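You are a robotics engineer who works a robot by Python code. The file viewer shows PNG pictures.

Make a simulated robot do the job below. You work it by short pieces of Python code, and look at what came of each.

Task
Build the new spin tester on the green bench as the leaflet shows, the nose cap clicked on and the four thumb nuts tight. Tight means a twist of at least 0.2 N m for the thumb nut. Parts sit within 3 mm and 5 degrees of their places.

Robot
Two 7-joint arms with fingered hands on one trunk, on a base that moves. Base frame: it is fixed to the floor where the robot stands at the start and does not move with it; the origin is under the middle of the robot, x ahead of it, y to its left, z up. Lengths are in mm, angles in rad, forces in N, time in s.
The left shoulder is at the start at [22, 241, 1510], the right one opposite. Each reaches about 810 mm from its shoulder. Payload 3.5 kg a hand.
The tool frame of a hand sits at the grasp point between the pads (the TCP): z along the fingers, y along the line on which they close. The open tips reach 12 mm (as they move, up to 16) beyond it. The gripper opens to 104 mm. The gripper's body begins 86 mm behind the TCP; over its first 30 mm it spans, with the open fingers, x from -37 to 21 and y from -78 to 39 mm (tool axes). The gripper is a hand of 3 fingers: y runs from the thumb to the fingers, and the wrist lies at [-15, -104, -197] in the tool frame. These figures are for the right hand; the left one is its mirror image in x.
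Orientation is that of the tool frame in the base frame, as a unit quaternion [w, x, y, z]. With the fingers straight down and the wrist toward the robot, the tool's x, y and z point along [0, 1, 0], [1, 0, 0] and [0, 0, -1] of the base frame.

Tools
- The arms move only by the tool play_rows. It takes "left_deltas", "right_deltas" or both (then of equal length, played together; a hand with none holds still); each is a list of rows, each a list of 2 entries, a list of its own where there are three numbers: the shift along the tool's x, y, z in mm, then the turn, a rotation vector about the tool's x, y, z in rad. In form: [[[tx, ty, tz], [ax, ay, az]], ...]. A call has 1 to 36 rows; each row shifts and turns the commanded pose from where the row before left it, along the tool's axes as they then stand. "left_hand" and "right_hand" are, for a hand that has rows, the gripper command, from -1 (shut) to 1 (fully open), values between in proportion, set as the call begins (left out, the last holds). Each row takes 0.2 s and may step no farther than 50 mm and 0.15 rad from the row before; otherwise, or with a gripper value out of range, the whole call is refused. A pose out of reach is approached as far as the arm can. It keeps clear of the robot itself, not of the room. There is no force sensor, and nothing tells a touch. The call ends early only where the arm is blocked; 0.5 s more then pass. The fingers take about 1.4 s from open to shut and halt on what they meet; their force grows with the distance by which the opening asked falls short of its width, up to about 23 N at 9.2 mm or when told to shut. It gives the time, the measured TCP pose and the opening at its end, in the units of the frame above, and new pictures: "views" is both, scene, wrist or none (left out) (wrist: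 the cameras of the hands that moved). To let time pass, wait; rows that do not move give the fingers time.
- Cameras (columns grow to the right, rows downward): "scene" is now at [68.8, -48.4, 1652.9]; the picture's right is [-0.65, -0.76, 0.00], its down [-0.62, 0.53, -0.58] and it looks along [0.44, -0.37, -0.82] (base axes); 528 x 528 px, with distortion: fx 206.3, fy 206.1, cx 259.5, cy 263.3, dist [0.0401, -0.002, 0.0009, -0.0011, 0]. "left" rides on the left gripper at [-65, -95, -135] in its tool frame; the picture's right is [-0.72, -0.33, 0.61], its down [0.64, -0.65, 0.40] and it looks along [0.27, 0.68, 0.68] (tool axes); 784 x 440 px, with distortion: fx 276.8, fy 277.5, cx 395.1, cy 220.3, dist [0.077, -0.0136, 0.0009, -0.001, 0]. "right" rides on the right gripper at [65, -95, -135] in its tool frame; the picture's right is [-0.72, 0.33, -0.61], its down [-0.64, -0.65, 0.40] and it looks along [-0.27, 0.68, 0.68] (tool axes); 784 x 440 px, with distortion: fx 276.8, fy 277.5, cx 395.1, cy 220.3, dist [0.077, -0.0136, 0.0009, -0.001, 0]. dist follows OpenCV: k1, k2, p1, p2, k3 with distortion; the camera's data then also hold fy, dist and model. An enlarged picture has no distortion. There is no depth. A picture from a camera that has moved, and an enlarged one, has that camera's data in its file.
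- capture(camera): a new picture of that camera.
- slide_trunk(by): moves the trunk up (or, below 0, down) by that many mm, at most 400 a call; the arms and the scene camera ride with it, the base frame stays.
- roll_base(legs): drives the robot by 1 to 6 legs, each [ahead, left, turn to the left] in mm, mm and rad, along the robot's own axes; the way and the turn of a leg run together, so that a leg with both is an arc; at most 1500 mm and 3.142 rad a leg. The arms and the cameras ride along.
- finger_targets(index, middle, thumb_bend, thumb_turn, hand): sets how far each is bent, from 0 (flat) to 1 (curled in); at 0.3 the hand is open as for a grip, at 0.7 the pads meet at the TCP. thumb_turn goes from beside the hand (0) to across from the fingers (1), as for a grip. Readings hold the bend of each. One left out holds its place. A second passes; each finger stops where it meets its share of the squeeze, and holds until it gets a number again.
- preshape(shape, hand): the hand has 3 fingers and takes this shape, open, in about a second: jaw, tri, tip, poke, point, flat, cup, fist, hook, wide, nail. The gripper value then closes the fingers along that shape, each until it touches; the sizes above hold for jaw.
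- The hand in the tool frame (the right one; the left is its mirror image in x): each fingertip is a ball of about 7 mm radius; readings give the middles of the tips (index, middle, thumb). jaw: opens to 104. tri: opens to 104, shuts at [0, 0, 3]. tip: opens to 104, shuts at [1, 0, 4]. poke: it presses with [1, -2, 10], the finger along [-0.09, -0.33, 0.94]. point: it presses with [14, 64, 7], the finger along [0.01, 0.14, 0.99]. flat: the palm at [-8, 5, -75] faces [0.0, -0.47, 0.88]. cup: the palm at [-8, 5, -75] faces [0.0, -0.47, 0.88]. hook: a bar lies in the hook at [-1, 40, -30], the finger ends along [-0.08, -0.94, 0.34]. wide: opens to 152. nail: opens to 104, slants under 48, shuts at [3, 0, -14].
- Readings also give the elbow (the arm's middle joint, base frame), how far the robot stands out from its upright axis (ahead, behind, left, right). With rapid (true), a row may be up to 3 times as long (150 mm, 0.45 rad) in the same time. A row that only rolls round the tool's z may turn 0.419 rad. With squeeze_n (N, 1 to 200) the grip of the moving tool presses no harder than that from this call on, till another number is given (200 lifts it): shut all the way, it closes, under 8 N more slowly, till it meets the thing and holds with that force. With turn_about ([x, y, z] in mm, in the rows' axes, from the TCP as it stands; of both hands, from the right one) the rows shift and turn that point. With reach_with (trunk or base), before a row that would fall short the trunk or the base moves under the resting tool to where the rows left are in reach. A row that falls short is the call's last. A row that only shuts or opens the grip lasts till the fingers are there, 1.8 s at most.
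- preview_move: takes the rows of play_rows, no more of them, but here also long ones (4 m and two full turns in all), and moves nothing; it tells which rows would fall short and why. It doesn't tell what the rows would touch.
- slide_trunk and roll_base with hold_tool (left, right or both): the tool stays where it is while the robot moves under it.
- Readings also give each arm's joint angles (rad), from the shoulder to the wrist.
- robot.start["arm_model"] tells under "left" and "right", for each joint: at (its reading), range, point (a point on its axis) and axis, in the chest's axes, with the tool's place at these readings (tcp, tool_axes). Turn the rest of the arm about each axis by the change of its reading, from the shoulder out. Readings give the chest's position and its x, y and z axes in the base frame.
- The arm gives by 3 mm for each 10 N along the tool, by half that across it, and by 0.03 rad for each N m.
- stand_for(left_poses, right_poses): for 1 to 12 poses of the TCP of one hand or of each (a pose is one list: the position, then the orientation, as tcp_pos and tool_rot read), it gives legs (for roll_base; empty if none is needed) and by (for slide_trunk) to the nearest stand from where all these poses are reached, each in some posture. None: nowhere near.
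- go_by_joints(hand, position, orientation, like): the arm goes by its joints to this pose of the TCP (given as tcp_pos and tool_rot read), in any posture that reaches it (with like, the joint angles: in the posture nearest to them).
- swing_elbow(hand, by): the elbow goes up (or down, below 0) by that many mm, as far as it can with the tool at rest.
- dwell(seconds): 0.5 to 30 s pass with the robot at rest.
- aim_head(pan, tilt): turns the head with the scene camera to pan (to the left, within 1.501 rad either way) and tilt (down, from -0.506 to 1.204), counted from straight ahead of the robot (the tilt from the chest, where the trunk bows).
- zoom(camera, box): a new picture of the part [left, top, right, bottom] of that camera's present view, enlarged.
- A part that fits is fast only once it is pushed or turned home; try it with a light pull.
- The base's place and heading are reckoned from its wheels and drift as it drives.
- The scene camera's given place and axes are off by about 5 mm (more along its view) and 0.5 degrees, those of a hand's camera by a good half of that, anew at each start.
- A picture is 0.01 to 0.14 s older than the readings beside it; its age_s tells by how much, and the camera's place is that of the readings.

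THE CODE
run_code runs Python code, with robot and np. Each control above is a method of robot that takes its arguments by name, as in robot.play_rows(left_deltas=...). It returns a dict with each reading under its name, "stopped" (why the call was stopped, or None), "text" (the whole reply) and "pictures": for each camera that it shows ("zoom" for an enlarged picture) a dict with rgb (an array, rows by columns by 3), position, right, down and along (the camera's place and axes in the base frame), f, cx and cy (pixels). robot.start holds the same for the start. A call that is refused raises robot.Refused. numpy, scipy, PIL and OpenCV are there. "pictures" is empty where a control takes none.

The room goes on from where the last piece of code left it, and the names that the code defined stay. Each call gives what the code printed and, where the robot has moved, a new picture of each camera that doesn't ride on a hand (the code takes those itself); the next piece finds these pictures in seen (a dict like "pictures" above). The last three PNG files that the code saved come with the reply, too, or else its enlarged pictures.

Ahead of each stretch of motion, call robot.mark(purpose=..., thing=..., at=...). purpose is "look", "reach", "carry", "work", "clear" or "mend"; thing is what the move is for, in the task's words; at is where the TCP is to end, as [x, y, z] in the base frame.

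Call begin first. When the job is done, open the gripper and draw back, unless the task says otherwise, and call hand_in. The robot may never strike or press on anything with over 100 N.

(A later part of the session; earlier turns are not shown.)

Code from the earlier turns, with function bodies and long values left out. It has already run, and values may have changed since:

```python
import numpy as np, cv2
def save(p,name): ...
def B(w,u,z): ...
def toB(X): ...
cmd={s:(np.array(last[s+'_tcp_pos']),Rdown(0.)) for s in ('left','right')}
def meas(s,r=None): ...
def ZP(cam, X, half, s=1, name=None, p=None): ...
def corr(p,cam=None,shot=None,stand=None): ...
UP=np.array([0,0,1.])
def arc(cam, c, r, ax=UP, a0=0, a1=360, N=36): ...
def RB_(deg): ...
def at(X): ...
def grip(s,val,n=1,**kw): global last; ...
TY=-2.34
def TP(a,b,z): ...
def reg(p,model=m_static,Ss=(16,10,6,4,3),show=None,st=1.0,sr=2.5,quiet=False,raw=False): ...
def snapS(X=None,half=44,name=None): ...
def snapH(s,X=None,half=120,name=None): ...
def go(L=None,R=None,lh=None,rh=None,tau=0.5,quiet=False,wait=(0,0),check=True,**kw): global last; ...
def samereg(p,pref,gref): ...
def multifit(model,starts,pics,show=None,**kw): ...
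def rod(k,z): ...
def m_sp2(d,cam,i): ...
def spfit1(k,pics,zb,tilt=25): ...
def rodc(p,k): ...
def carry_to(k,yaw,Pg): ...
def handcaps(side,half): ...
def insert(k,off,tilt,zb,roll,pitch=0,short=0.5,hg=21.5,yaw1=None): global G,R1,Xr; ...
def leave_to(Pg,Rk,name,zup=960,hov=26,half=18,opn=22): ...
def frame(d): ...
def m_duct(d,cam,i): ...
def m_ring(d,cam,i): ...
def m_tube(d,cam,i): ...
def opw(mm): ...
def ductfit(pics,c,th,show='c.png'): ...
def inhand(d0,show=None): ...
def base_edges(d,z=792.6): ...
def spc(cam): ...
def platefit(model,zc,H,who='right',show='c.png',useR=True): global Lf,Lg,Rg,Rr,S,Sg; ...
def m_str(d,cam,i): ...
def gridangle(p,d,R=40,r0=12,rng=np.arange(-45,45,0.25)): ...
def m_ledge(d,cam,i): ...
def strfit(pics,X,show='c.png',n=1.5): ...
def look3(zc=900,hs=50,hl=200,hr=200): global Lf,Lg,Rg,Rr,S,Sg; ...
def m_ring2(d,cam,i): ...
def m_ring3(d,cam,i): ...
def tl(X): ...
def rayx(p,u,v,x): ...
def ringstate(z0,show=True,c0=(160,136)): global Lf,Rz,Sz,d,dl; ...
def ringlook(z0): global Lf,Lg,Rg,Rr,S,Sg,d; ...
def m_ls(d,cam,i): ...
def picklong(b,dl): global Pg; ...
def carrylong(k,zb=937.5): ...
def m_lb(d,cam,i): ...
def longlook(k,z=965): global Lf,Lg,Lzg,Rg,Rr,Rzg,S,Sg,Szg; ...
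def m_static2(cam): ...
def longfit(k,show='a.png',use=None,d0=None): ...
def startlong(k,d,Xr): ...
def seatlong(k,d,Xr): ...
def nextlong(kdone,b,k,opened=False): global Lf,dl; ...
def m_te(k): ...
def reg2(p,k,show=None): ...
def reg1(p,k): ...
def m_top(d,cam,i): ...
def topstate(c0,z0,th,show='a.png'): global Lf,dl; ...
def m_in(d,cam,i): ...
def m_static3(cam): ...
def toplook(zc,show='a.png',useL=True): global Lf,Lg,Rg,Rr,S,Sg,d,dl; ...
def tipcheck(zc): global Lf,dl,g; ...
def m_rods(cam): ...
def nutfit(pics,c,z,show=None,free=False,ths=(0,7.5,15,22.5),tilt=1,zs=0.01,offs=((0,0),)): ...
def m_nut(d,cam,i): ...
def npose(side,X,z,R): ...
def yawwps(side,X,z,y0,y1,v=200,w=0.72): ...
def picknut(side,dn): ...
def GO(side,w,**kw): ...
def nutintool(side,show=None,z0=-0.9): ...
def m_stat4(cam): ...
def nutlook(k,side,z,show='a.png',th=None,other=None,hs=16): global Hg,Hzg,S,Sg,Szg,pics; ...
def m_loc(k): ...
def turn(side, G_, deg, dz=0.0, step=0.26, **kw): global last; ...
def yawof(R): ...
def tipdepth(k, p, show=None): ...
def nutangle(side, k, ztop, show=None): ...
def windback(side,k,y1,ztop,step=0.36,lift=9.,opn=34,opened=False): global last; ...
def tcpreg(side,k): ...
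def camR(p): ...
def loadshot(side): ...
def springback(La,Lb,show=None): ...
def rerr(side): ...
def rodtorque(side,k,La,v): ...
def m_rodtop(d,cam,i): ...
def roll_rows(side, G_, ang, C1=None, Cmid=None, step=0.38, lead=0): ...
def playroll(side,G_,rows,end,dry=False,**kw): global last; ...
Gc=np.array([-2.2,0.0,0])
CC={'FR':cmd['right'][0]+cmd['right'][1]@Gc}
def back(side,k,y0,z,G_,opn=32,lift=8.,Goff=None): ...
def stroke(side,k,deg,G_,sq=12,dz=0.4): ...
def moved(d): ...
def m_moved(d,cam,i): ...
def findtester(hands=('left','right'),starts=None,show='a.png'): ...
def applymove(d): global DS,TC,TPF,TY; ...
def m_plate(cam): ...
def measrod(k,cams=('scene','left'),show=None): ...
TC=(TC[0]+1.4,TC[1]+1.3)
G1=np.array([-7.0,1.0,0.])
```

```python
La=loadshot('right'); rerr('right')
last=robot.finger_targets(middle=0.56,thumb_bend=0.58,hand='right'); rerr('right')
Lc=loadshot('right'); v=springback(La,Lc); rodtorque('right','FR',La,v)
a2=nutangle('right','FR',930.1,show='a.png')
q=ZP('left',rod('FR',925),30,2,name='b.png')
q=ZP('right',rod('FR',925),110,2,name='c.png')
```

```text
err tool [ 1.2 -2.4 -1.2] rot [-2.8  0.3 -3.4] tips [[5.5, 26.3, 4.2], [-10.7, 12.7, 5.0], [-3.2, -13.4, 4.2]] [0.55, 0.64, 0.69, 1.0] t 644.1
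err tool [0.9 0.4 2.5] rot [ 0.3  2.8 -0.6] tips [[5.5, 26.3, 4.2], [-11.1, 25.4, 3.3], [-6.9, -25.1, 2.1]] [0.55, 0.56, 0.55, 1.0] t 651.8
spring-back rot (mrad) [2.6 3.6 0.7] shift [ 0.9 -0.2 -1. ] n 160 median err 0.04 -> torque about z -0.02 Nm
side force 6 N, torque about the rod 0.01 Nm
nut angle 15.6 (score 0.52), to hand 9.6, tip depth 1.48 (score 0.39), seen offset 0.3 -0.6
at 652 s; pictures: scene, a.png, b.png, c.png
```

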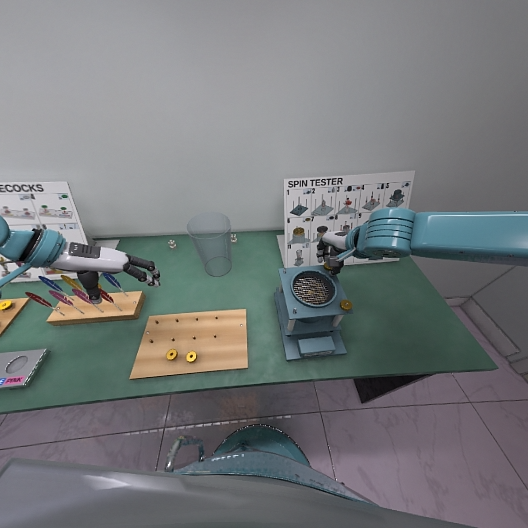

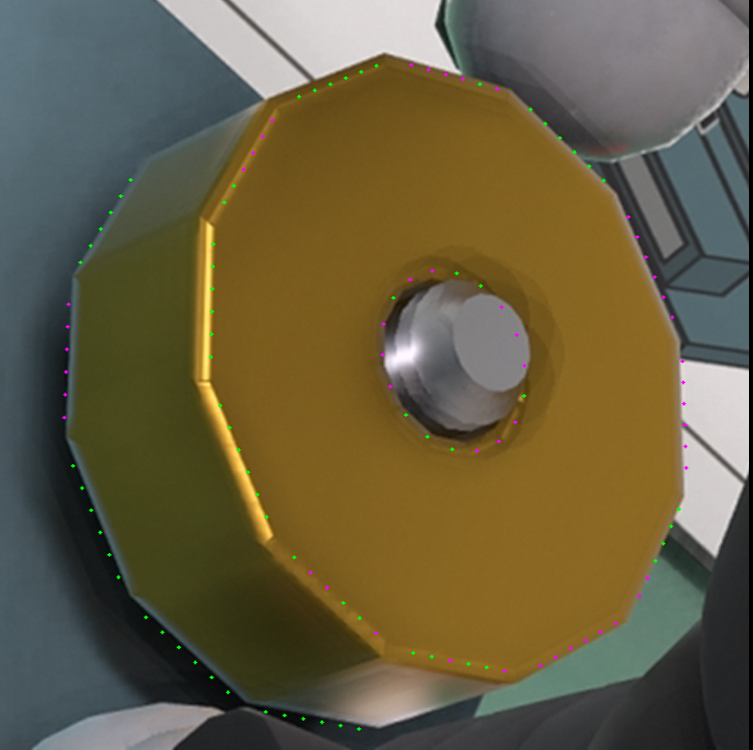

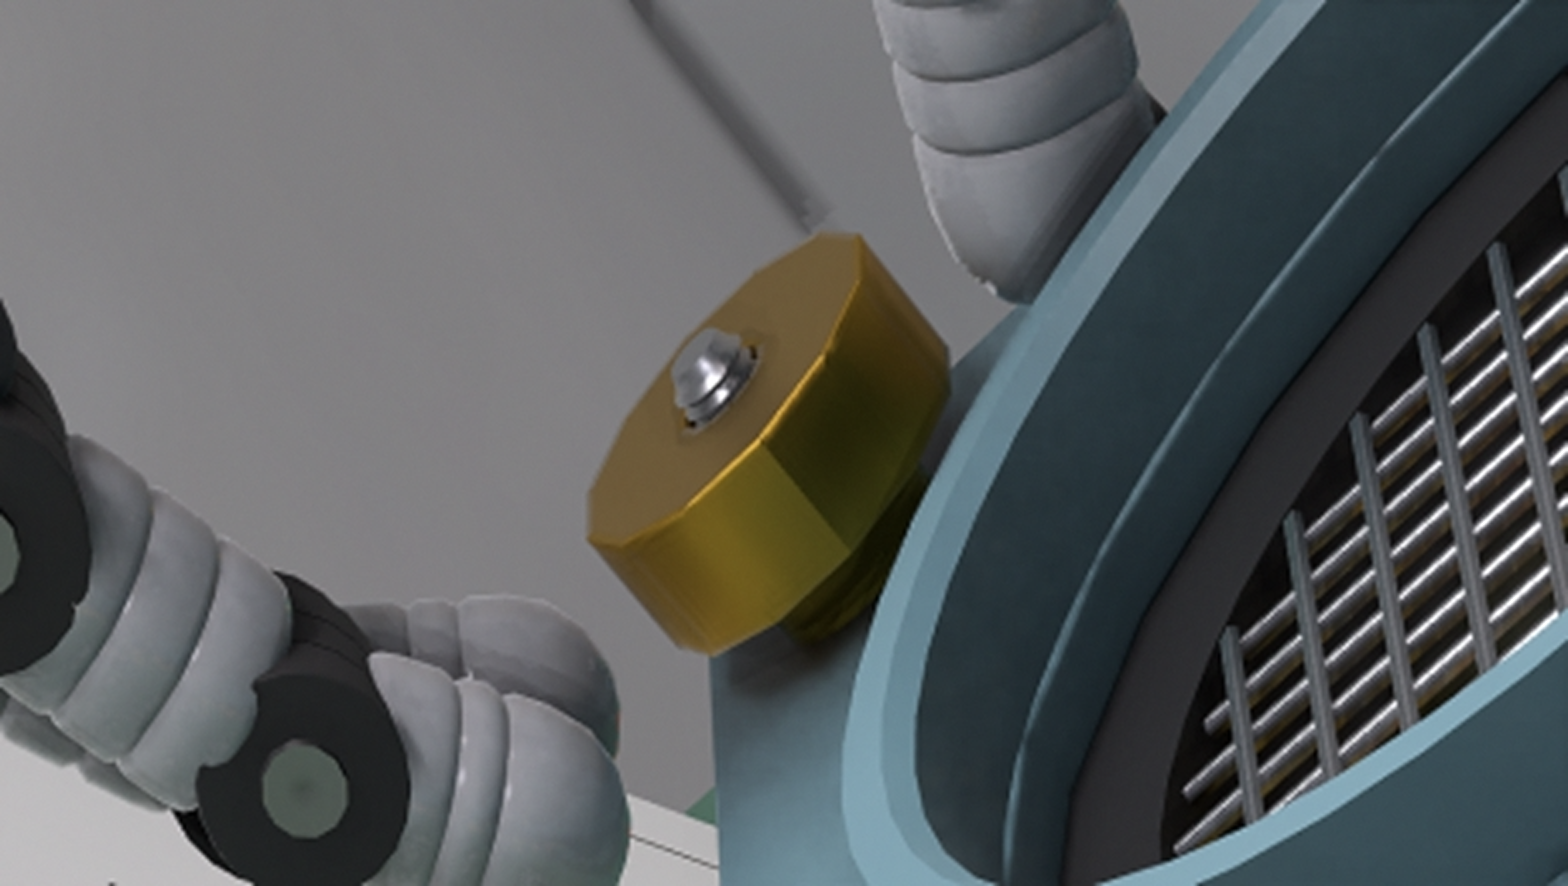

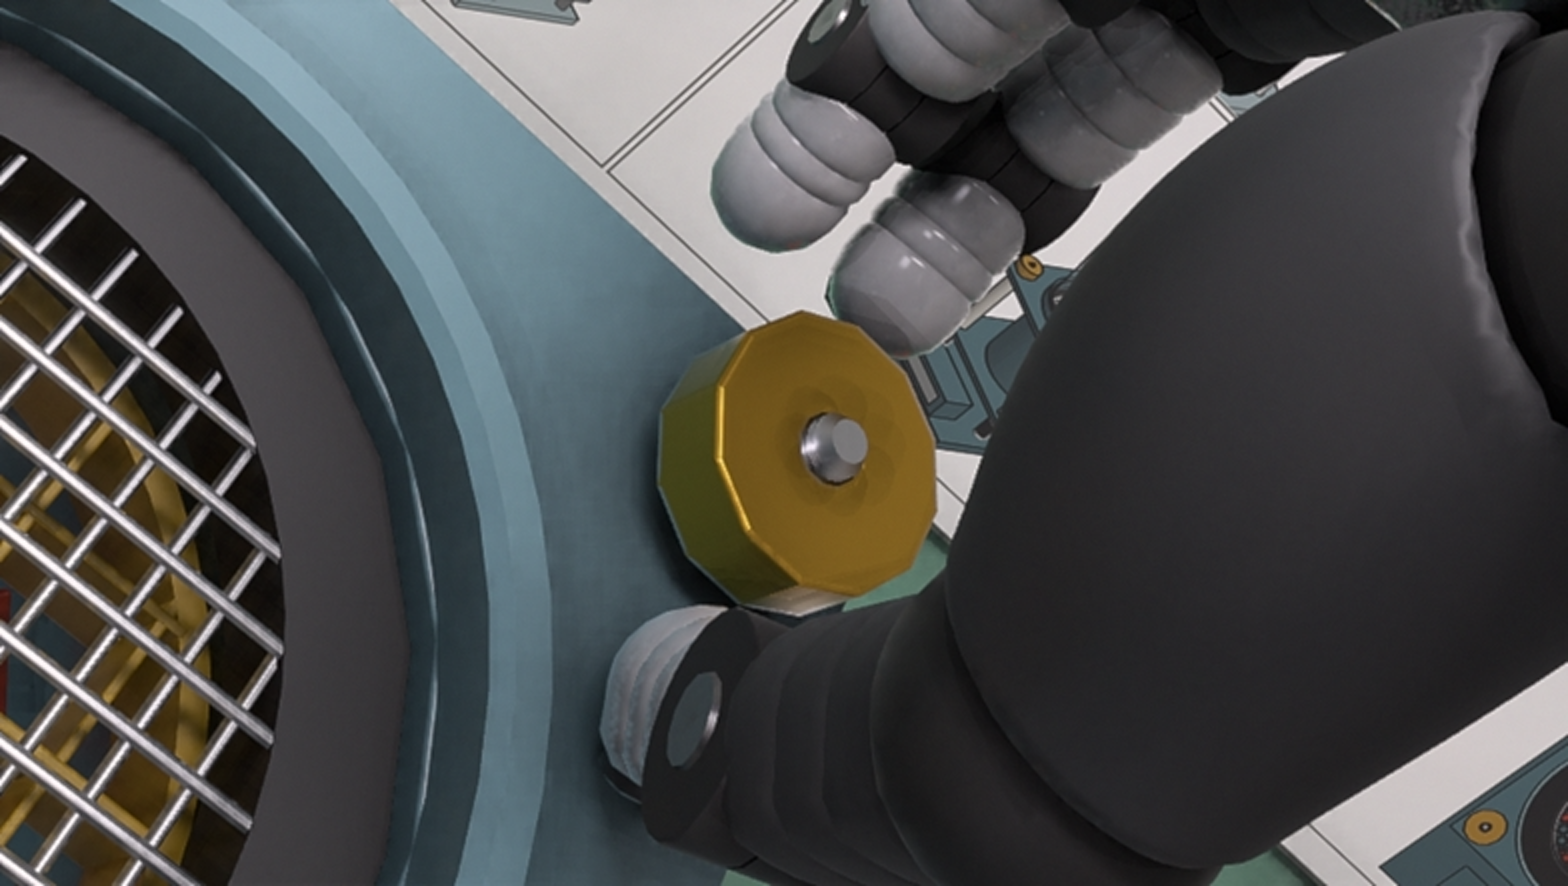

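```python
q=ZP('left',rod('FR',919),14,2); im=np.clip((q['rgb'].astype(float)/255)**0.45*300,0,255).astype(np.uint8); save(im,'b.png')
Wd=snapH('left',TP(0,0,915),120); Wg=reg(Wd,model=m_plate,Ss=(30,24,16,10,6,4,3),quiet=True)
Zg=samereg(ZP('left',rod('FR',924),25,2),Wd,Wg)
c=toB(rod('FR',0))
def m_nuttip(d,cam,i): return m_nut(dict(d,tw=0,tu=0),cam,i)+[arc(cam,B(d['w'],d['u'],d['z']+d['h']),1.95,UP,0,345,36)]
def nutheight(k,p,th,show=None):
    c=toB(rod(k,0))
    d=multifit(m_nuttip,[dict(w=c[0]+a,u=c[1]+b,z=930.2,th=th,h=h) for a in (-1,0,1) for b in (-1,0,1) for h in (2,2.8)],[p],Ss=(24,14,8,5,3),show=show,prior=dict(z=0.5)); print(k,{k_:round(float(v),2) for k_,v in d.items()}); return d
dF=nutheight('FR',Zg,15.6,'a.png')
Sw=snapS(TP(0,0,910),56); Sg=reg(Sw,model=m_plate,quiet=True); Zs=samereg(ZP('scene',rod('NR',927),11,2),Sw,Sg)
dN=nutheight('NR',Zs,20.6,'c.png')
```

```text
0.675 {'w': 60.6, 'u': -49.3, 'z': 928.3, 'th': 16.1, 'h': 2.7}
0.672 {'w': 60.6, 'u': -49.3, 'z': 928.3, 'th': 16.4, 'h': 2.7}
0.611 {'w': 56.9, 'u': -36.9, 'z': 932.0, 'th': 13.2, 'h': 2.8}
FR {'w': 60.58, 'u': -49.35, 'z': 928.31, 'th': 16.12, 'h': 2.66}
0.672 {'w': -61.0, 'u': -47.7, 'z': 930.3, 'th': 21.8, 'h': 2.2}
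0.672 {'w': -61.0, 'u': -47.7, 'z': 930.3, 'th': 21.8, 'h': 2.2}
0.672 {'w': -61.0, 'u': -47.7, 'z': 930.3, 'th': 21.8, 'h': 2.2}
NR {'w': -60.95, 'u': -47.7, 'z': 930.27, 'th': 21.8, 'h': 2.21}
at 652 s; pictures: b.png, a.png, c.png
```

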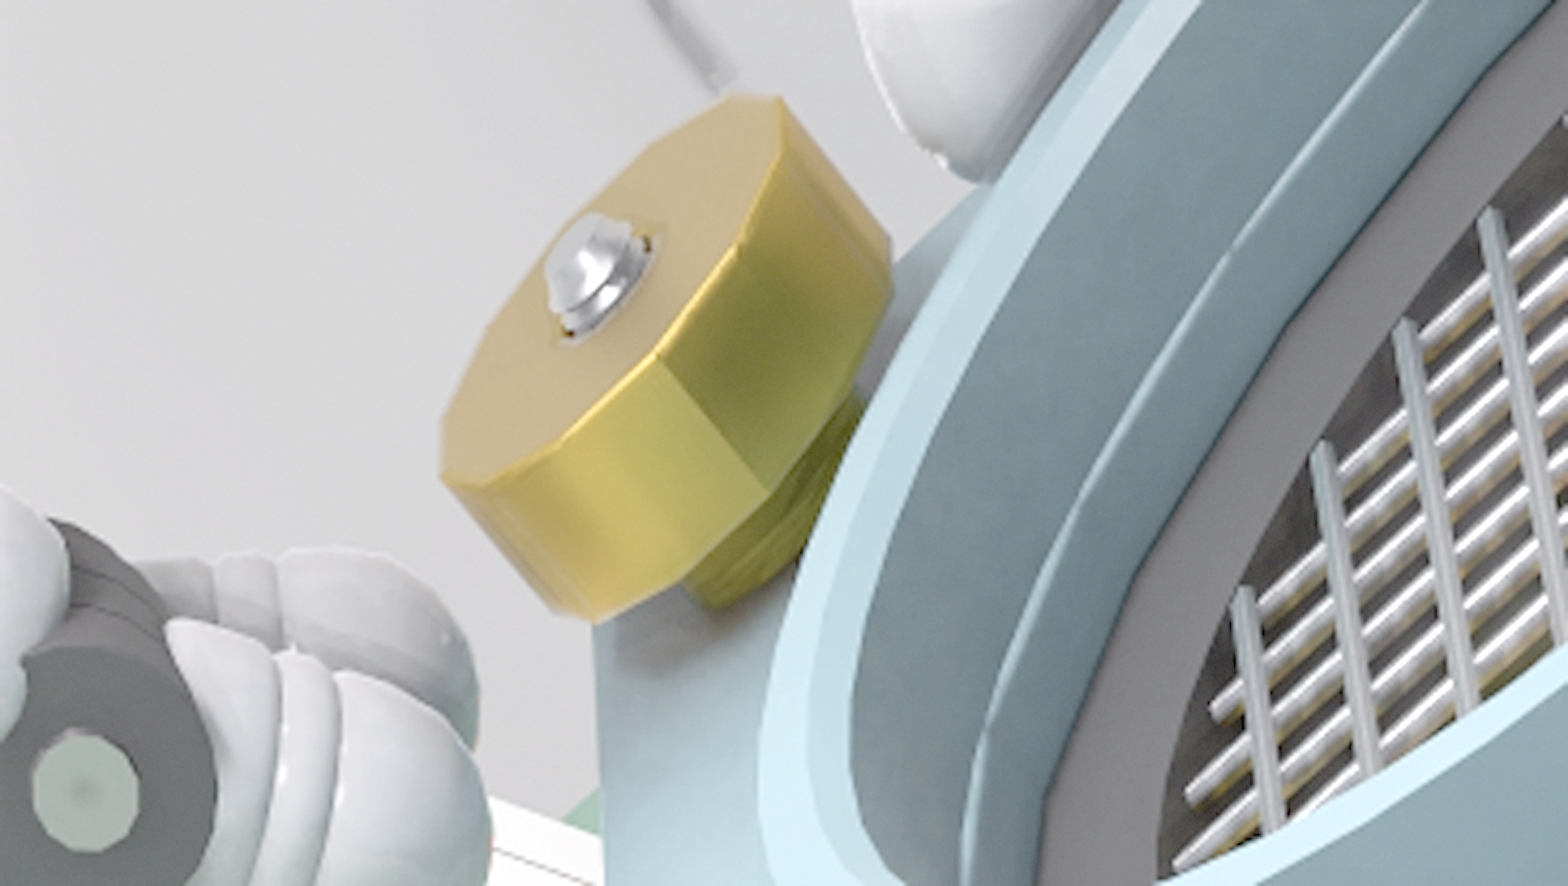

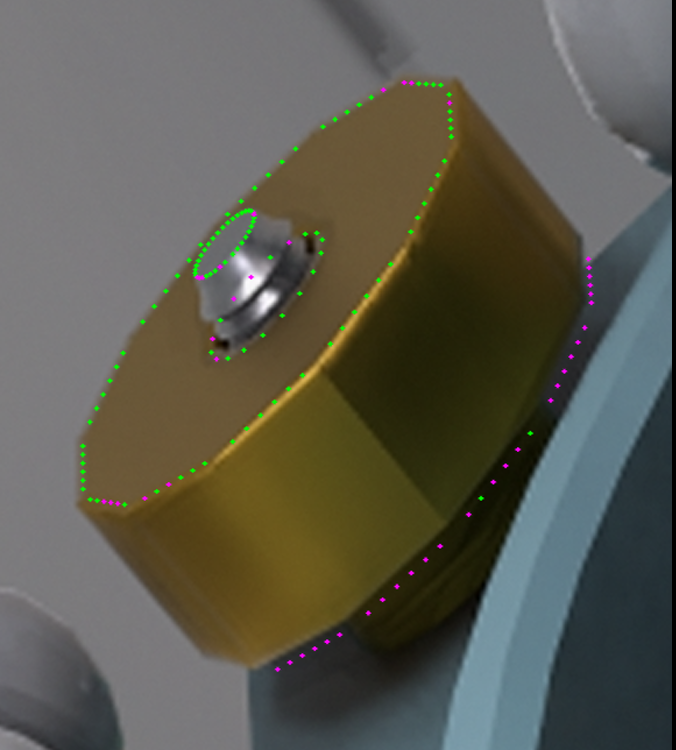

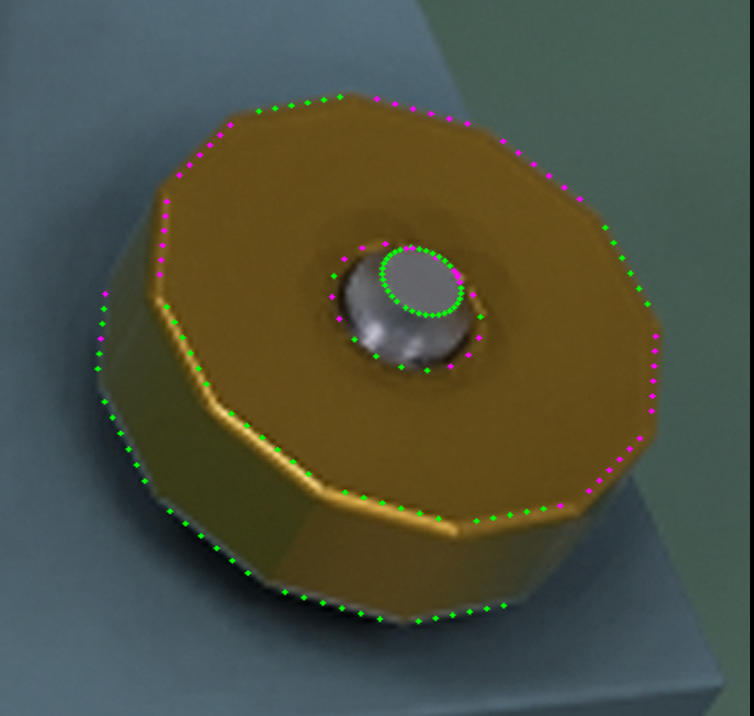

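```python
robot.mark(purpose='work',thing='thumb nut (far right): screw down',at=at(rod('FR',931.5)))
P,R=cmd['right']; C=P+R@Gc
rows,end=roll_rows('right',Gc,-np.radians(92-yawof(R)),Cmid=np.r_[CC['FR'][:2],941],C1=np.r_[CC['FR'][:2],932.5]); 
# rise first, then swing
rows=[[[0,0,-5.],[0,0,0]]]+rows; cmd0=cmd['right']; cmd['right']=(P+R@[0,0,-5.],R)
rows2,end=roll_rows('right',Gc,-np.radians(92-yawof(R)),Cmid=np.r_[CC['FR'][:2],943],C1=np.r_[CC['FR'][:2],932.5]); cmd['right']=cmd0
playroll('right',Gc,[rows[0]]+rows2,end,right_hand=opw(34))
Preg=tcpreg('right','FR'); print('rod in tool',(meas('right')[1].T@(rod('FR',Preg[2])-Preg)).round(1))
a0=nutangle('right','FR',930.1,show='a.png')
q=ZP('left',rod('FR',925),30,2,name='b.png')
```

```text
yaw 92 err tool [ 0.   1.8 -0.1] rot [4.2 1.5 3.2] tips [[5.8, 23.1, 4.1], [-11.1, 24.5, 3.7], [-0.2, -25.1, 3.3]] [0.57, 0.57, 0.58, 1.0] t 654.3
cmd z 932.5, measured z 932.6, by the plate z 933.1; grip point off the rod [ 1.  -0.2]
rod in tool [-1.4 -1.  -0. ]
nut angle 15.5 (score 0.47), to hand 13.3, tip depth 2.26 (score 0.49), seen offset -0.1 -0.6
at 655 s; pictures: scene, a.png, b.png
```

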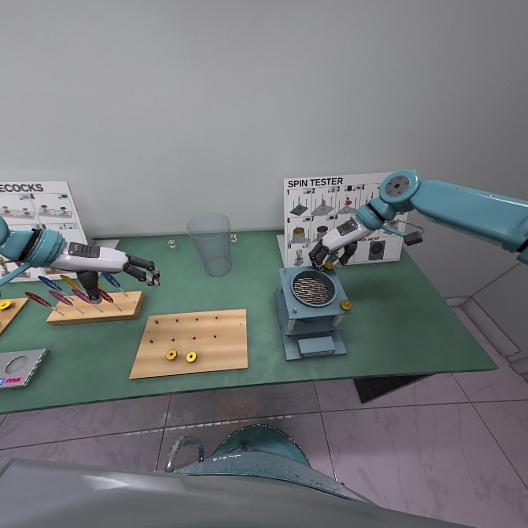

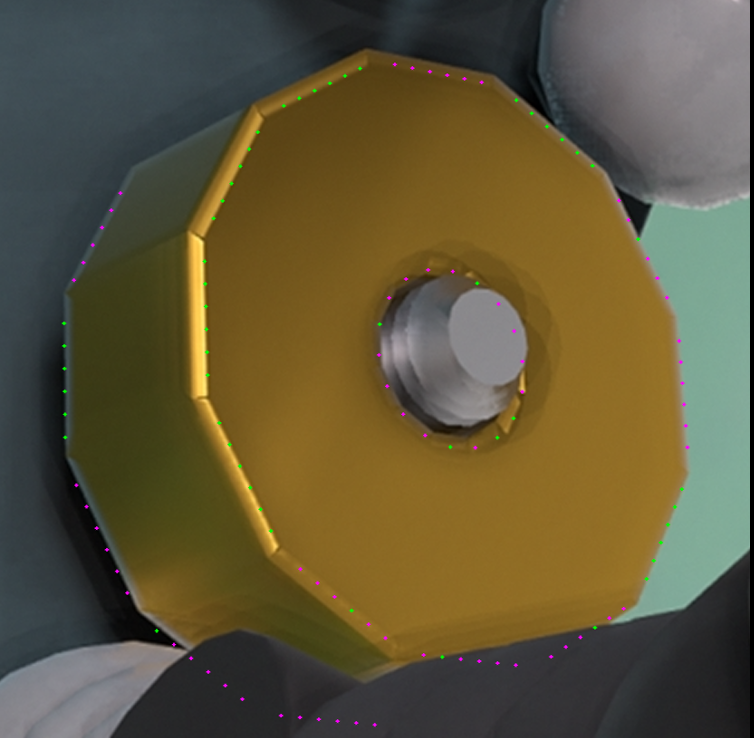

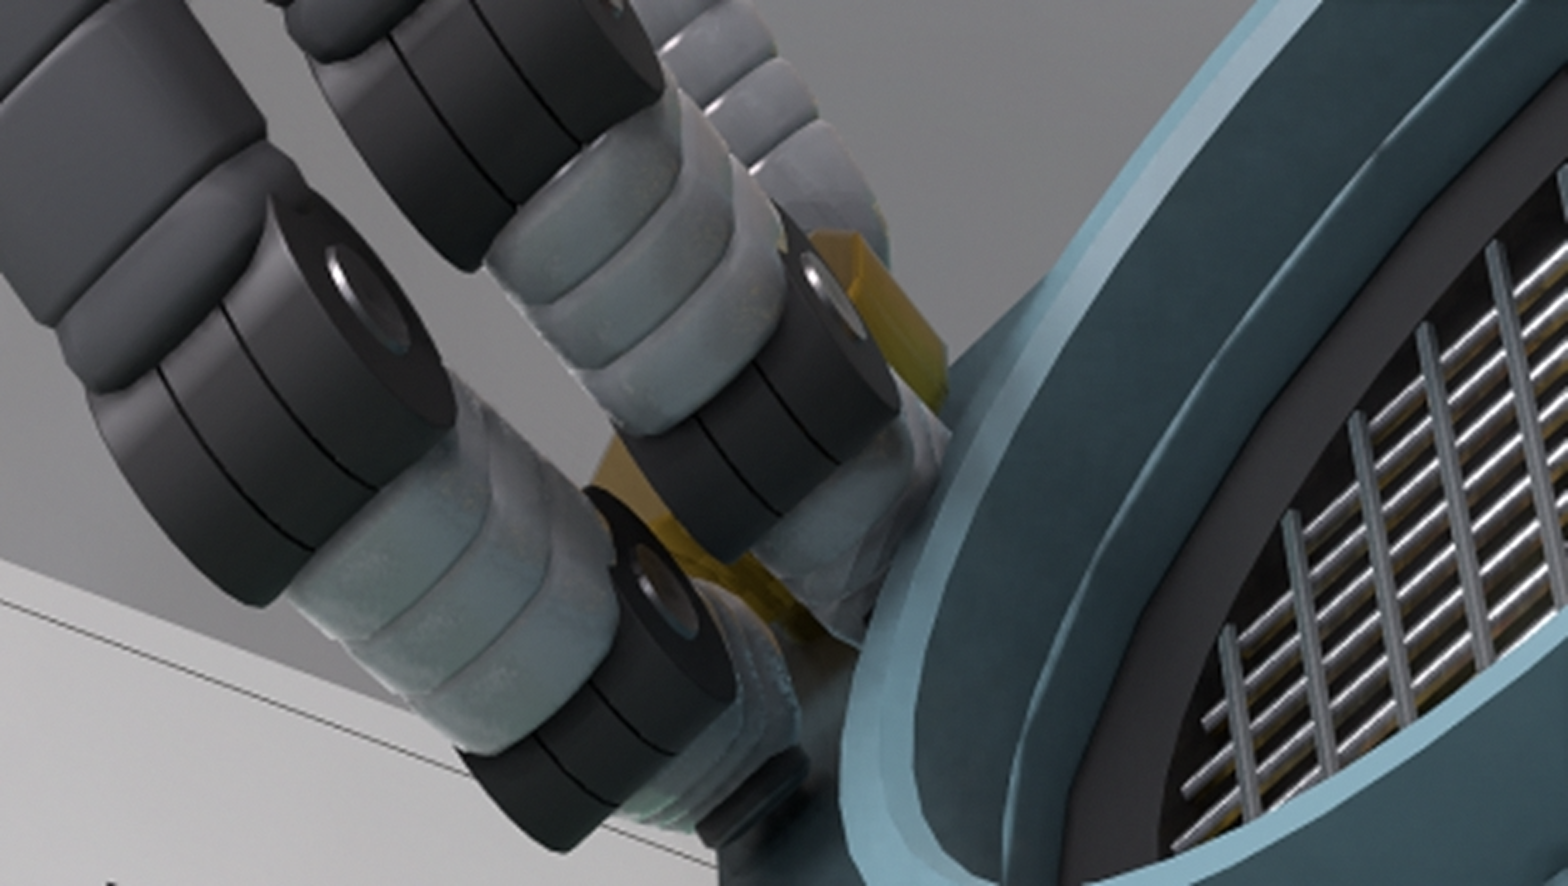

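```python
grip('right',opw(11),2,squeeze_n=200)
a1=nutangle('right','FR',930.1)
P,R=cmd['right']; C=P+R@Gc
rows,end=roll_rows('right',Gc,np.radians(45),Cmid=C-[0,0,0.8]); playroll('right',Gc,rows,end)
a2=nutangle('right','FR',930.1,show='a.png')
q=ZP('left',rod('FR',925),30,2,name='b.png')
```

```text
right width 16.4 tips [[6.3, 12.9, 3.0], [-10.5, 17.1, 3.9], [-0.2, -17.0, 3.2]] bend [0.66, 0.64, 0.63, 1.0] t 656.4 None
nut angle 15.3 (score 0.39), to hand 13.1, tip depth 2.15 (score 0.51), seen offset 1.0 0.3
yaw 47 err tool [ 3.7 -0.7  0.7] rot [ 3.5 -2.   9.2] tips [[6.9, 11.7, 3.2], [-10.5, 17.1, 3.9], [-4.5, -17.1, 2.7]] [0.67, 0.63, 0.63, 1.0] t 658.1
nut angle 24.1 (score 0.46), to hand 6.6, tip depth 0.64 (score 0.35), seen offset -0.5 -0.4
at 658 s; pictures: scene, a.png, b.png
```

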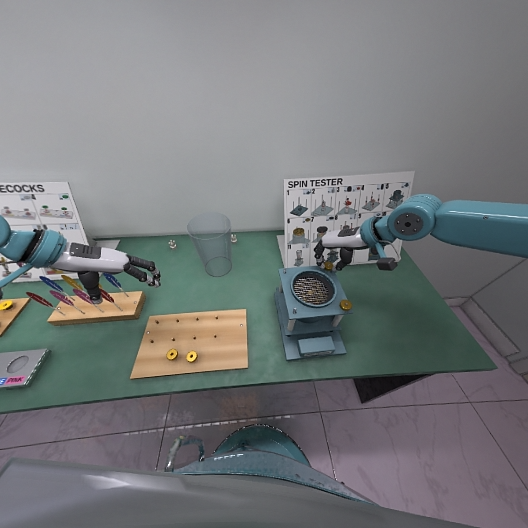

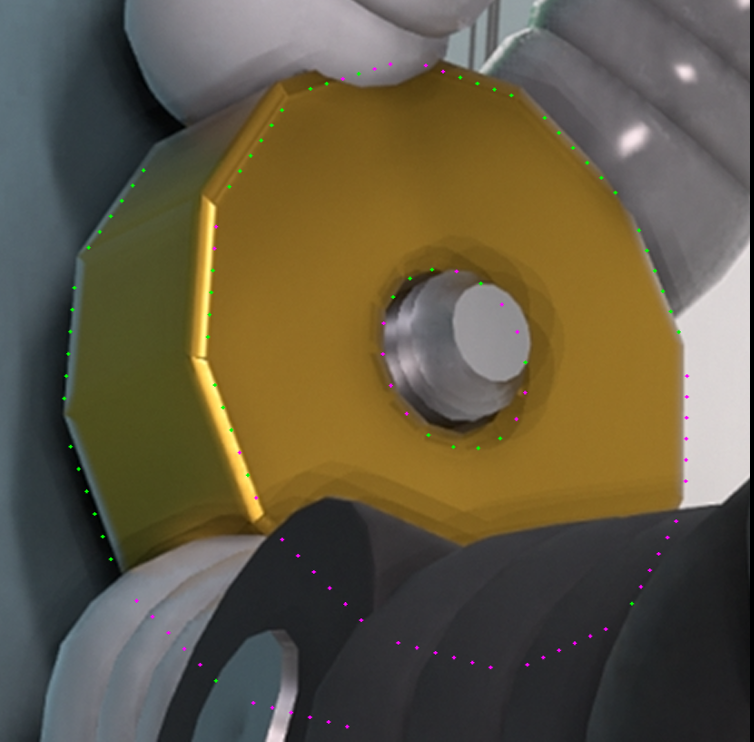

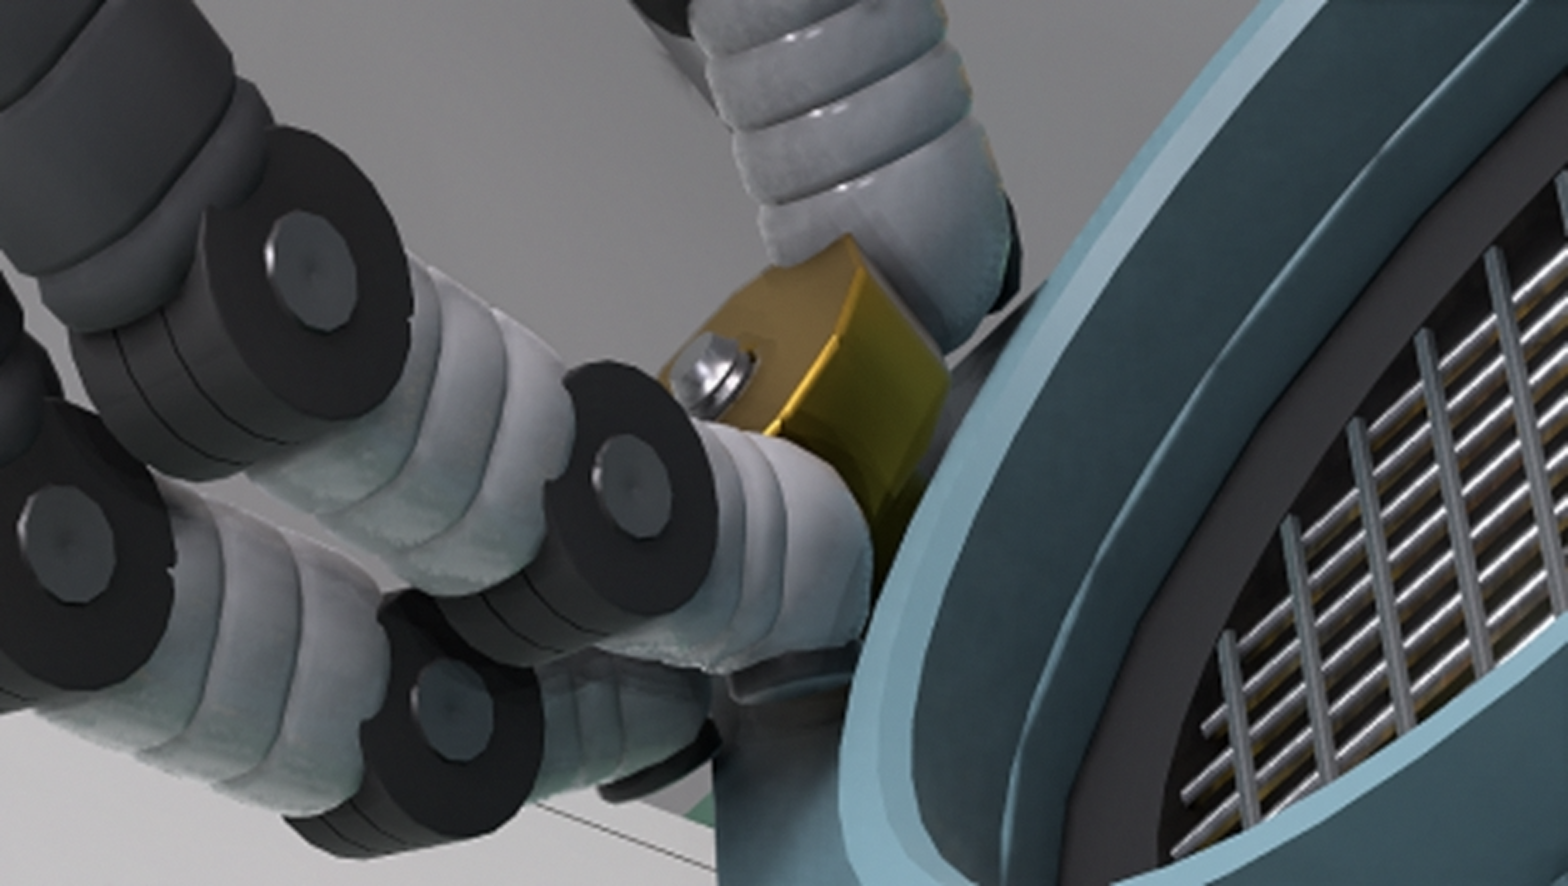

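```python
turn('right',Gc,10); rerr('right')
a2=nutangle('right','FR',930.1,show='a.png'); La=loadshot('right')
```

```text
yaw 37 err [-0.6  6.6 -1.9] rot [11. -2. 11.] tips [[6.4, 9.0, 1.6], [-12.3, 13.9, 2.6], [10.2, -5.9, 0.0]] t 659.1
err tool [6.4 1.7 1.9] rot [10.5 -2.4 11.1] tips [[6.4, 9.0, 1.6], [-12.3, 13.9, 2.6], [10.2, -5.9, 0.0]] [0.7, 0.65, 0.63, 0.97] t 659.1
nut angle 18.4 (score 0.25), to hand 10.8, tip depth 1.67 (score 0.11), seen offset 0.2 -0.3
at 659 s; pictures: scene, a.png
```

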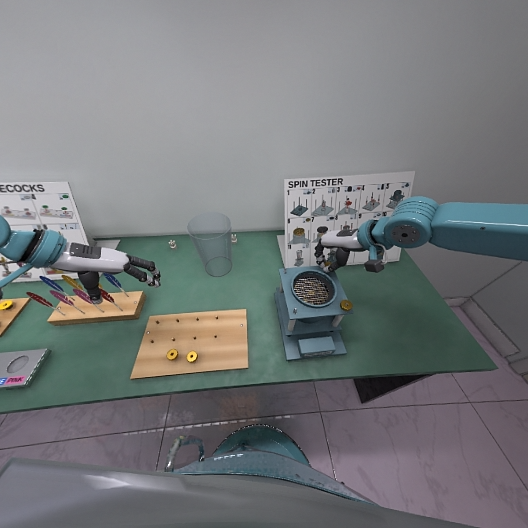

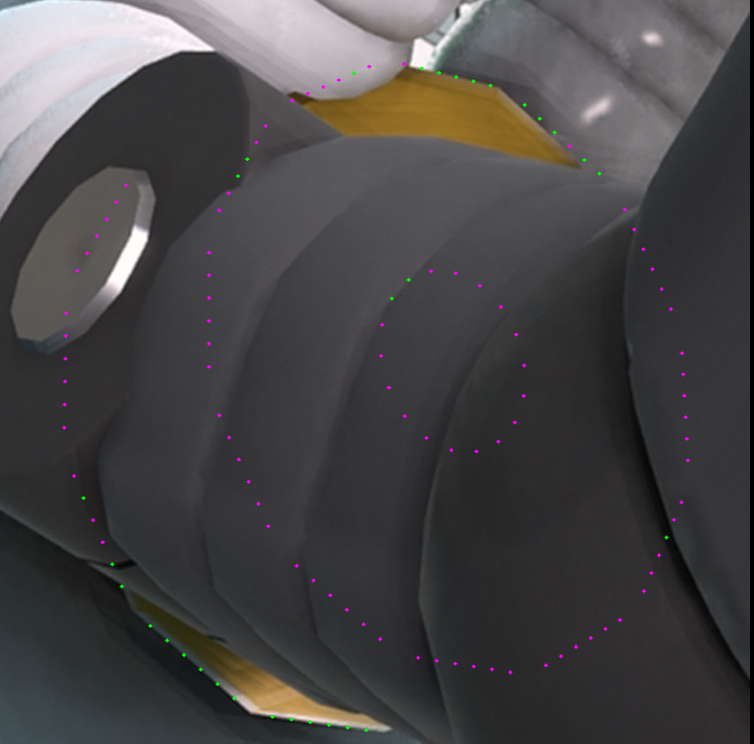

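```python
grip('right',opw(34),1,squeeze_n=200); rerr('right')
Lc=loadshot('right'); v=springback(La,Lc); rodtorque('right','FR',La,v)
a2=nutangle('right','FR',930.1,show='a.png')
dm,ps=findtester(hands=(),show='b.png')
```

```text
right width 33.6 tips [[6.2, 24.1, 4.2], [-10.9, 25.4, 3.8], [-1.0, -25.5, 3.8]] bend [0.57, 0.57, 0.58, 1.0] t 660.2 None
err tool [0.5 0.3 0.6] rot [ 3.3 -2.3  3.9] tips [[6.2, 24.1, 4.2], [-10.9, 25.4, 3.8], [-1.0, -25.5, 3.8]] [0.57, 0.57, 0.58, 1.0] t 660.2
spring-back rot (mrad) [-7.   5.3 -8.7] shift [-0.  -6.2  1.8] n 74 median err 0.75 -> torque about z 0.29 Nm
side force 41 N, torque about the rod 0.22 Nm
nut angle 19.0 (score 0.51), to hand 11.7, tip depth 0.42 (score 0.43), seen offset -0.6 -0.4
0.883 {'dw': 0.3, 'du': -0.2, 'dth': -0.0}
at 661 s; pictures: scene, a.png, b.png
```

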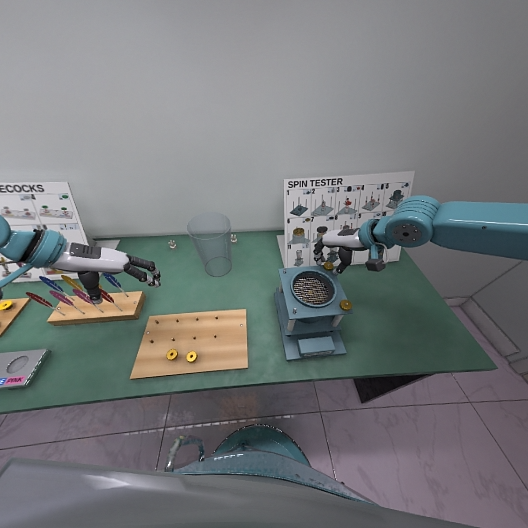

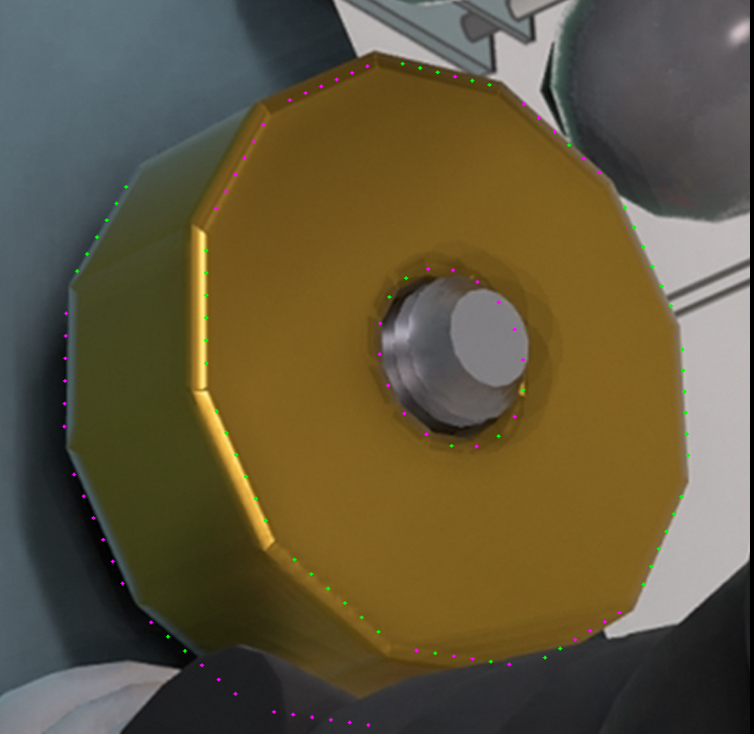

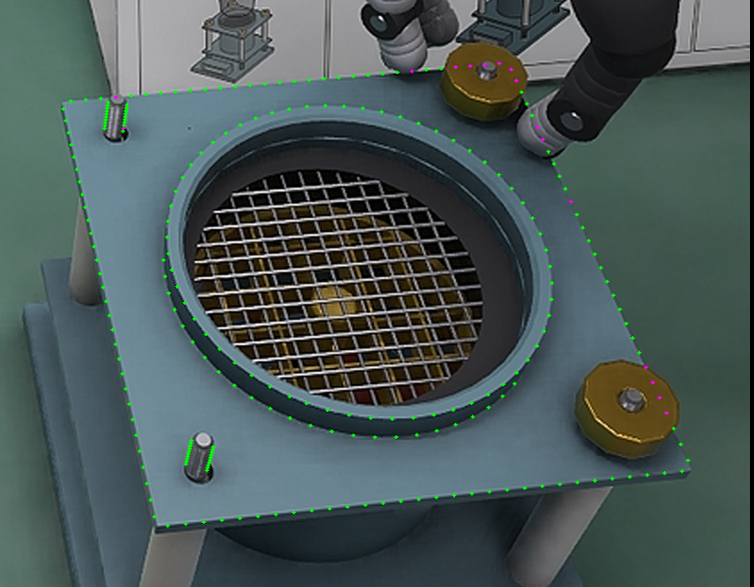

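```python
P,R=cmd['right']; Preg=tcpreg('right','FR'); rt=meas('right')[1].T@(rod('FR',Preg[2])-Preg); print('rod in tool',rt.round(1))
go(None,[(P+R@(Gc-G1)*[1,1,0],R,25)],tau=0.2,quiet=True); rerr('right'); Lf=loadshot('right')
last=robot.finger_targets(middle=0.78,thumb_bend=0.76,thumb_turn=1.0,hand='right'); rerr('right')
a1=nutangle('right','FR',930.1)
turn('right',G1,16); rerr('right'); La=loadshot('right')
a2=nutangle('right','FR',930.1,show='a.png')
```

```text
cmd z 931.7, measured z 931.1, by the plate z 932.3; grip point off the rod [-0.1 -1.5]
rod in tool [-1.3 -0.3 -0. ]
2 rows: ['every row is in reach']
err tool [1.2 0.8 1.1] rot [ 4.4 -0.6  3.9] tips [[6.2, 24.1, 4.2], [-10.9, 25.4, 3.8], [0.1, -25.0, 3.7]] [0.57, 0.57, 0.58, 1.0] t 661.9
err tool [0.5 2.8 1. ] rot [5.6 1.  3.9] tips [[6.2, 25.2, 3.8], [-11.3, 10.8, -0.6], [-0.2, 16.1, -6.9]] [0.56, 0.7, 0.79, 1.0] t 663.7
nut angle 20.0 (score 0.39), to hand 12.8, tip depth -2.34 (score 0.71), seen offset -0.5 -1.2
yaw 21 err [ 3.2  3.6 -0.7] rot [ 3. -3.  8.] tips [[6.2, 25.2, 3.8], [-9.8, 11.1, -1.8], [1.8, 17.5, -8.2]] t 664.8
err tool [3.4 3.5 0.7] rot [ 2.9 -2.7  8.1] tips [[6.2, 25.2, 3.8], [-9.8, 11.1, -1.8], [1.8, 17.5, -8.2]] [0.56, 0.7, 0.82, 1.0] t 664.8
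nut angle 19.7 (score 0.40), to hand 28.3, tip depth -2.35 (score 0.68), seen offset -0.8 -1.7
at 665 s; pictures: scene, a.png
```

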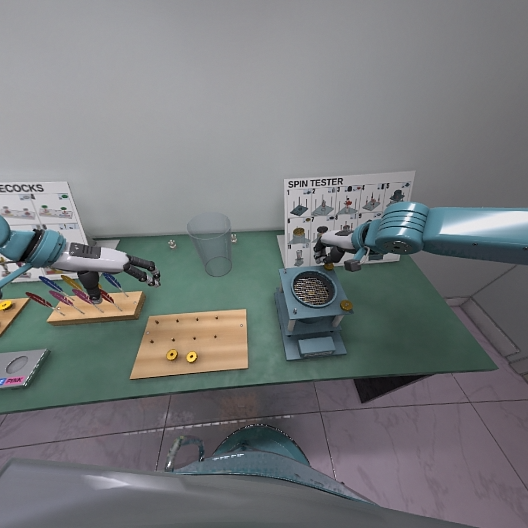

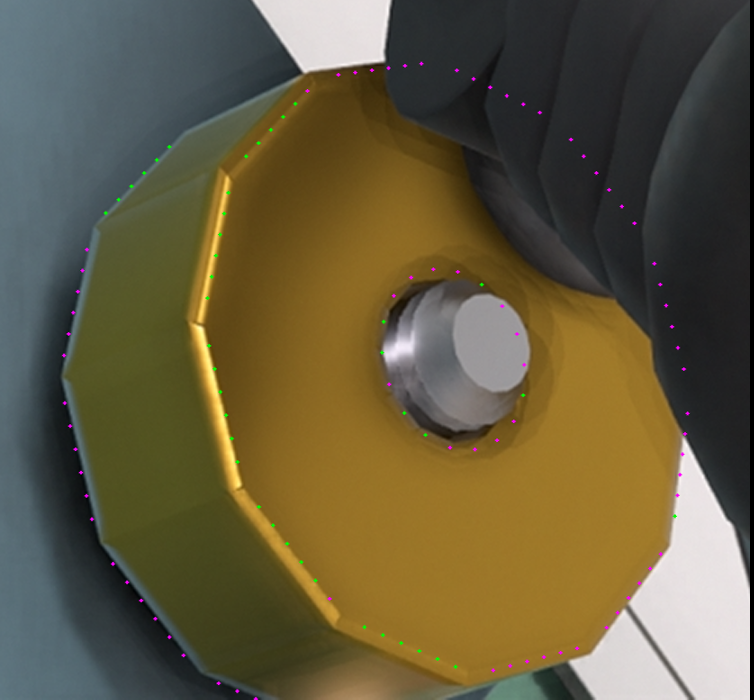

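```python
robot.mark(purpose='mend',thing='thumb nut (far right): set the pinch anew',at=at(rod('FR',930)))
P,R=cmd['right']
go(None,[(P+[0,0,14],R,60)],tau=0.2,quiet=True)
R55=RB_(55)
rows,end=roll_rows('right',Gc,-np.radians(55-yawof(cmd['right'][1])),Cmid=np.r_[CC['FR'][:2],945]+R55@(Gc-G1)*0.5,C1=np.r_[CC['FR'][:2],941]+R55@(Gc-G1),lead=1); playroll('right',Gc,rows,end,right_hand=opw(36))
Preg=tcpreg('right','FR'); rt=meas('right')[1].T@(rod('FR',Preg[2])-Preg); print('rod in tool',rt.round(1))
dm,ps=findtester(hands=(),show='b.png')
```

```text
3 rows: ['every row is in reach']
yaw 55 err tool [ 1.7  0.3 -0.5] rot [ 0.9 -2.7  0.2] tips [[6.2, 25.2, 3.8], [-11.2, 24.8, 3.7], [0.9, -25.4, 3.6]] [0.56, 0.56, 0.57, 1.0] t 668.1
cmd z 941.0, measured z 941.5, by the plate z 945.2; grip point off the rod [-8.   0.8]
rod in tool [-9.5  2.7  0. ]
0.91 {'dw': -0.5, 'du': -2.5, 'dth': -1.1}
at 668 s; pictures: scene, b.png
```

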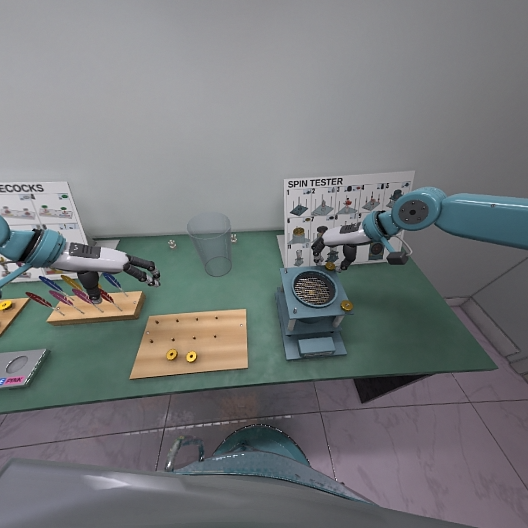

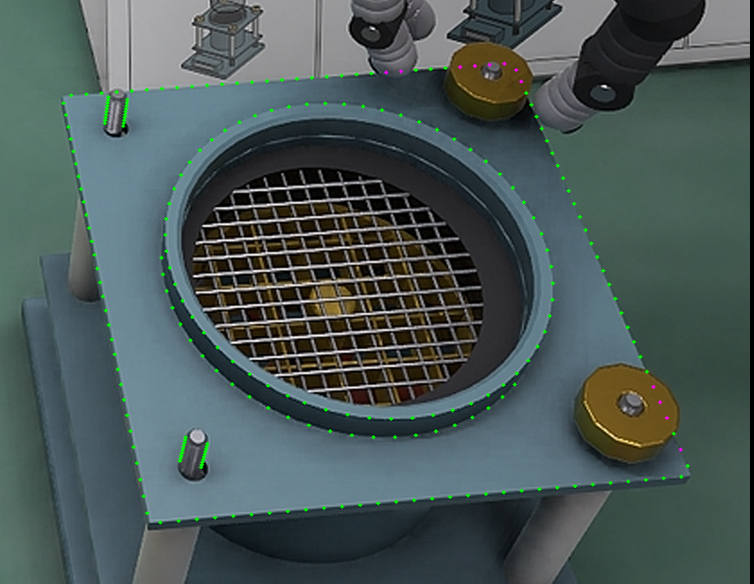

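```python
applymove(dict(dw=dm['dw']-0.3,du=dm['du']+0.25,dth=dm['dth'])); print(TC,TY)
def rodintool(side,k,ztop=930.2):
    Preg=tcpreg(side,k); Rm_=meas(side)[1]; a=Rm_.T@(rod(k,Preg[2])-Preg)
    p=corr(ZP(side,rod(k,ztop-3),45,2)); c=toB(rod(k,0))
    d=multifit(lambda d,cam,i:m_nut(dict(d,z=ztop,tw=0,tu=0),cam,i),[dict(w=c[0]+a_,u=c[1]+b_,th=th) for th in (0,10,20) for a_,b_ in ((0,0),(1.5,0),(-1.5,0),(0,1.5),(0,-1.5))],[p],Ss=(30,20,12,7,4,3),show='a.png')
    Pm_=meas(side)[0]; b=Rm_.T@(B(d['w'],d['u'],Pm_[2])-Pm_); print('rod in tool: by the plate',a.round(1),'by the nut',b.round(1),'nut angle %.1f'%(d['th']%30)); return (a+b)/2,Preg[2]
rt,zr=rodintool('right','FR')
```

```text
(np.float64(-4.3967615412012115), np.float64(12.652157690373976)) 0.9786787417022211
cmd z 941.0, measured z 941.5, by the plate z 942.3; grip point off the rod [-4.1  5.4]
0.428 {'w': 56.9, 'u': -47.7, 'th': 18.5}
0.427 {'w': 56.9, 'u': -47.7, 'th': -11.5}
0.427 {'w': 56.9, 'u': -47.7, 'th': 18.5}
rod in tool: by the plate [-8.8 -3.3 -0. ] by the nut [-9. -3.  0.] nut angle 18.5
at 668 s; pictures: a.png
```

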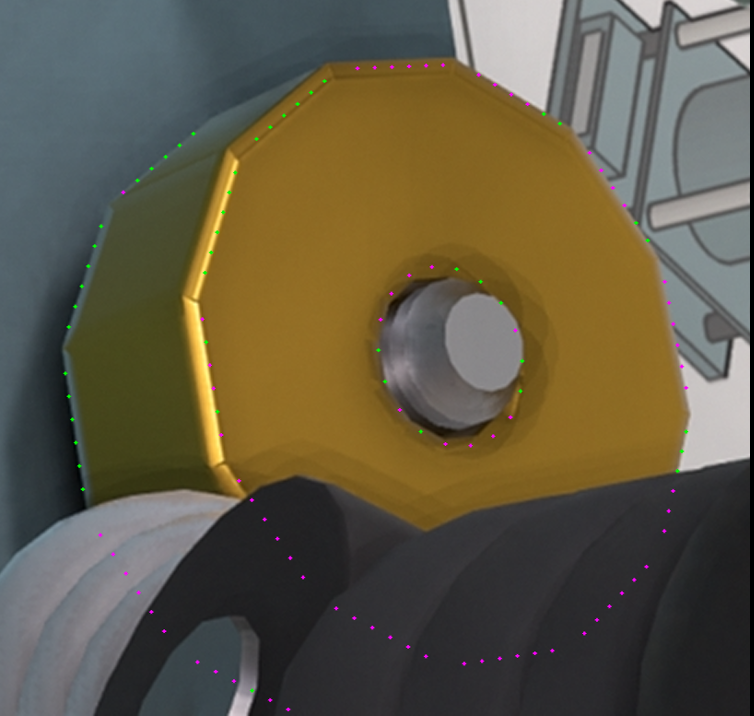

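```python
P,R=cmd['right']; sh=R@((rt-G1)*[1,1,0])
robot.mark(purpose='work',thing='thumb nut (far right): final twist',at=at(P+sh-[0,0,12]))
go(None,[(P+sh+[0,0,-2],R,30),(P+sh+[0,0,-12],R,40)],tau=0.2,quiet=True); rerr('right'); Lf=loadshot('right')
last=robot.finger_targets(middle=0.75,thumb_bend=0.71,thumb_turn=1.0,hand='right'); rerr('right')
a1=nutangle('right','FR',930.1,show='a.png')
q=ZP('left',rod('FR',925),30,2,name='b.png')
```

```text
4 rows: ['every row is in reach']
err tool [ 1.2  1.4 -1.3] rot [ 2.7 -3.5 -2.5] tips [[6.2, 25.2, 3.8], [-11.2, 24.8, 3.7], [0.9, -25.4, 3.6]] [0.56, 0.56, 0.57, 1.0] t 669.4
err tool [-9.2 -1.8 -2. ] rot [ -6.1  -8.2 -11.4] tips [[6.2, 25.2, 3.8], [-9.0, 3.9, -3.5], [2.3, -9.2, 2.5]] [0.56, 0.73, 0.69, 1.0] t 670.6
nut angle 4.2 (score 0.32), to hand 9.9, tip depth -0.78 (score 0.39), seen offset -0.1 0.3
at 671 s; pictures: scene, a.png, b.png
```

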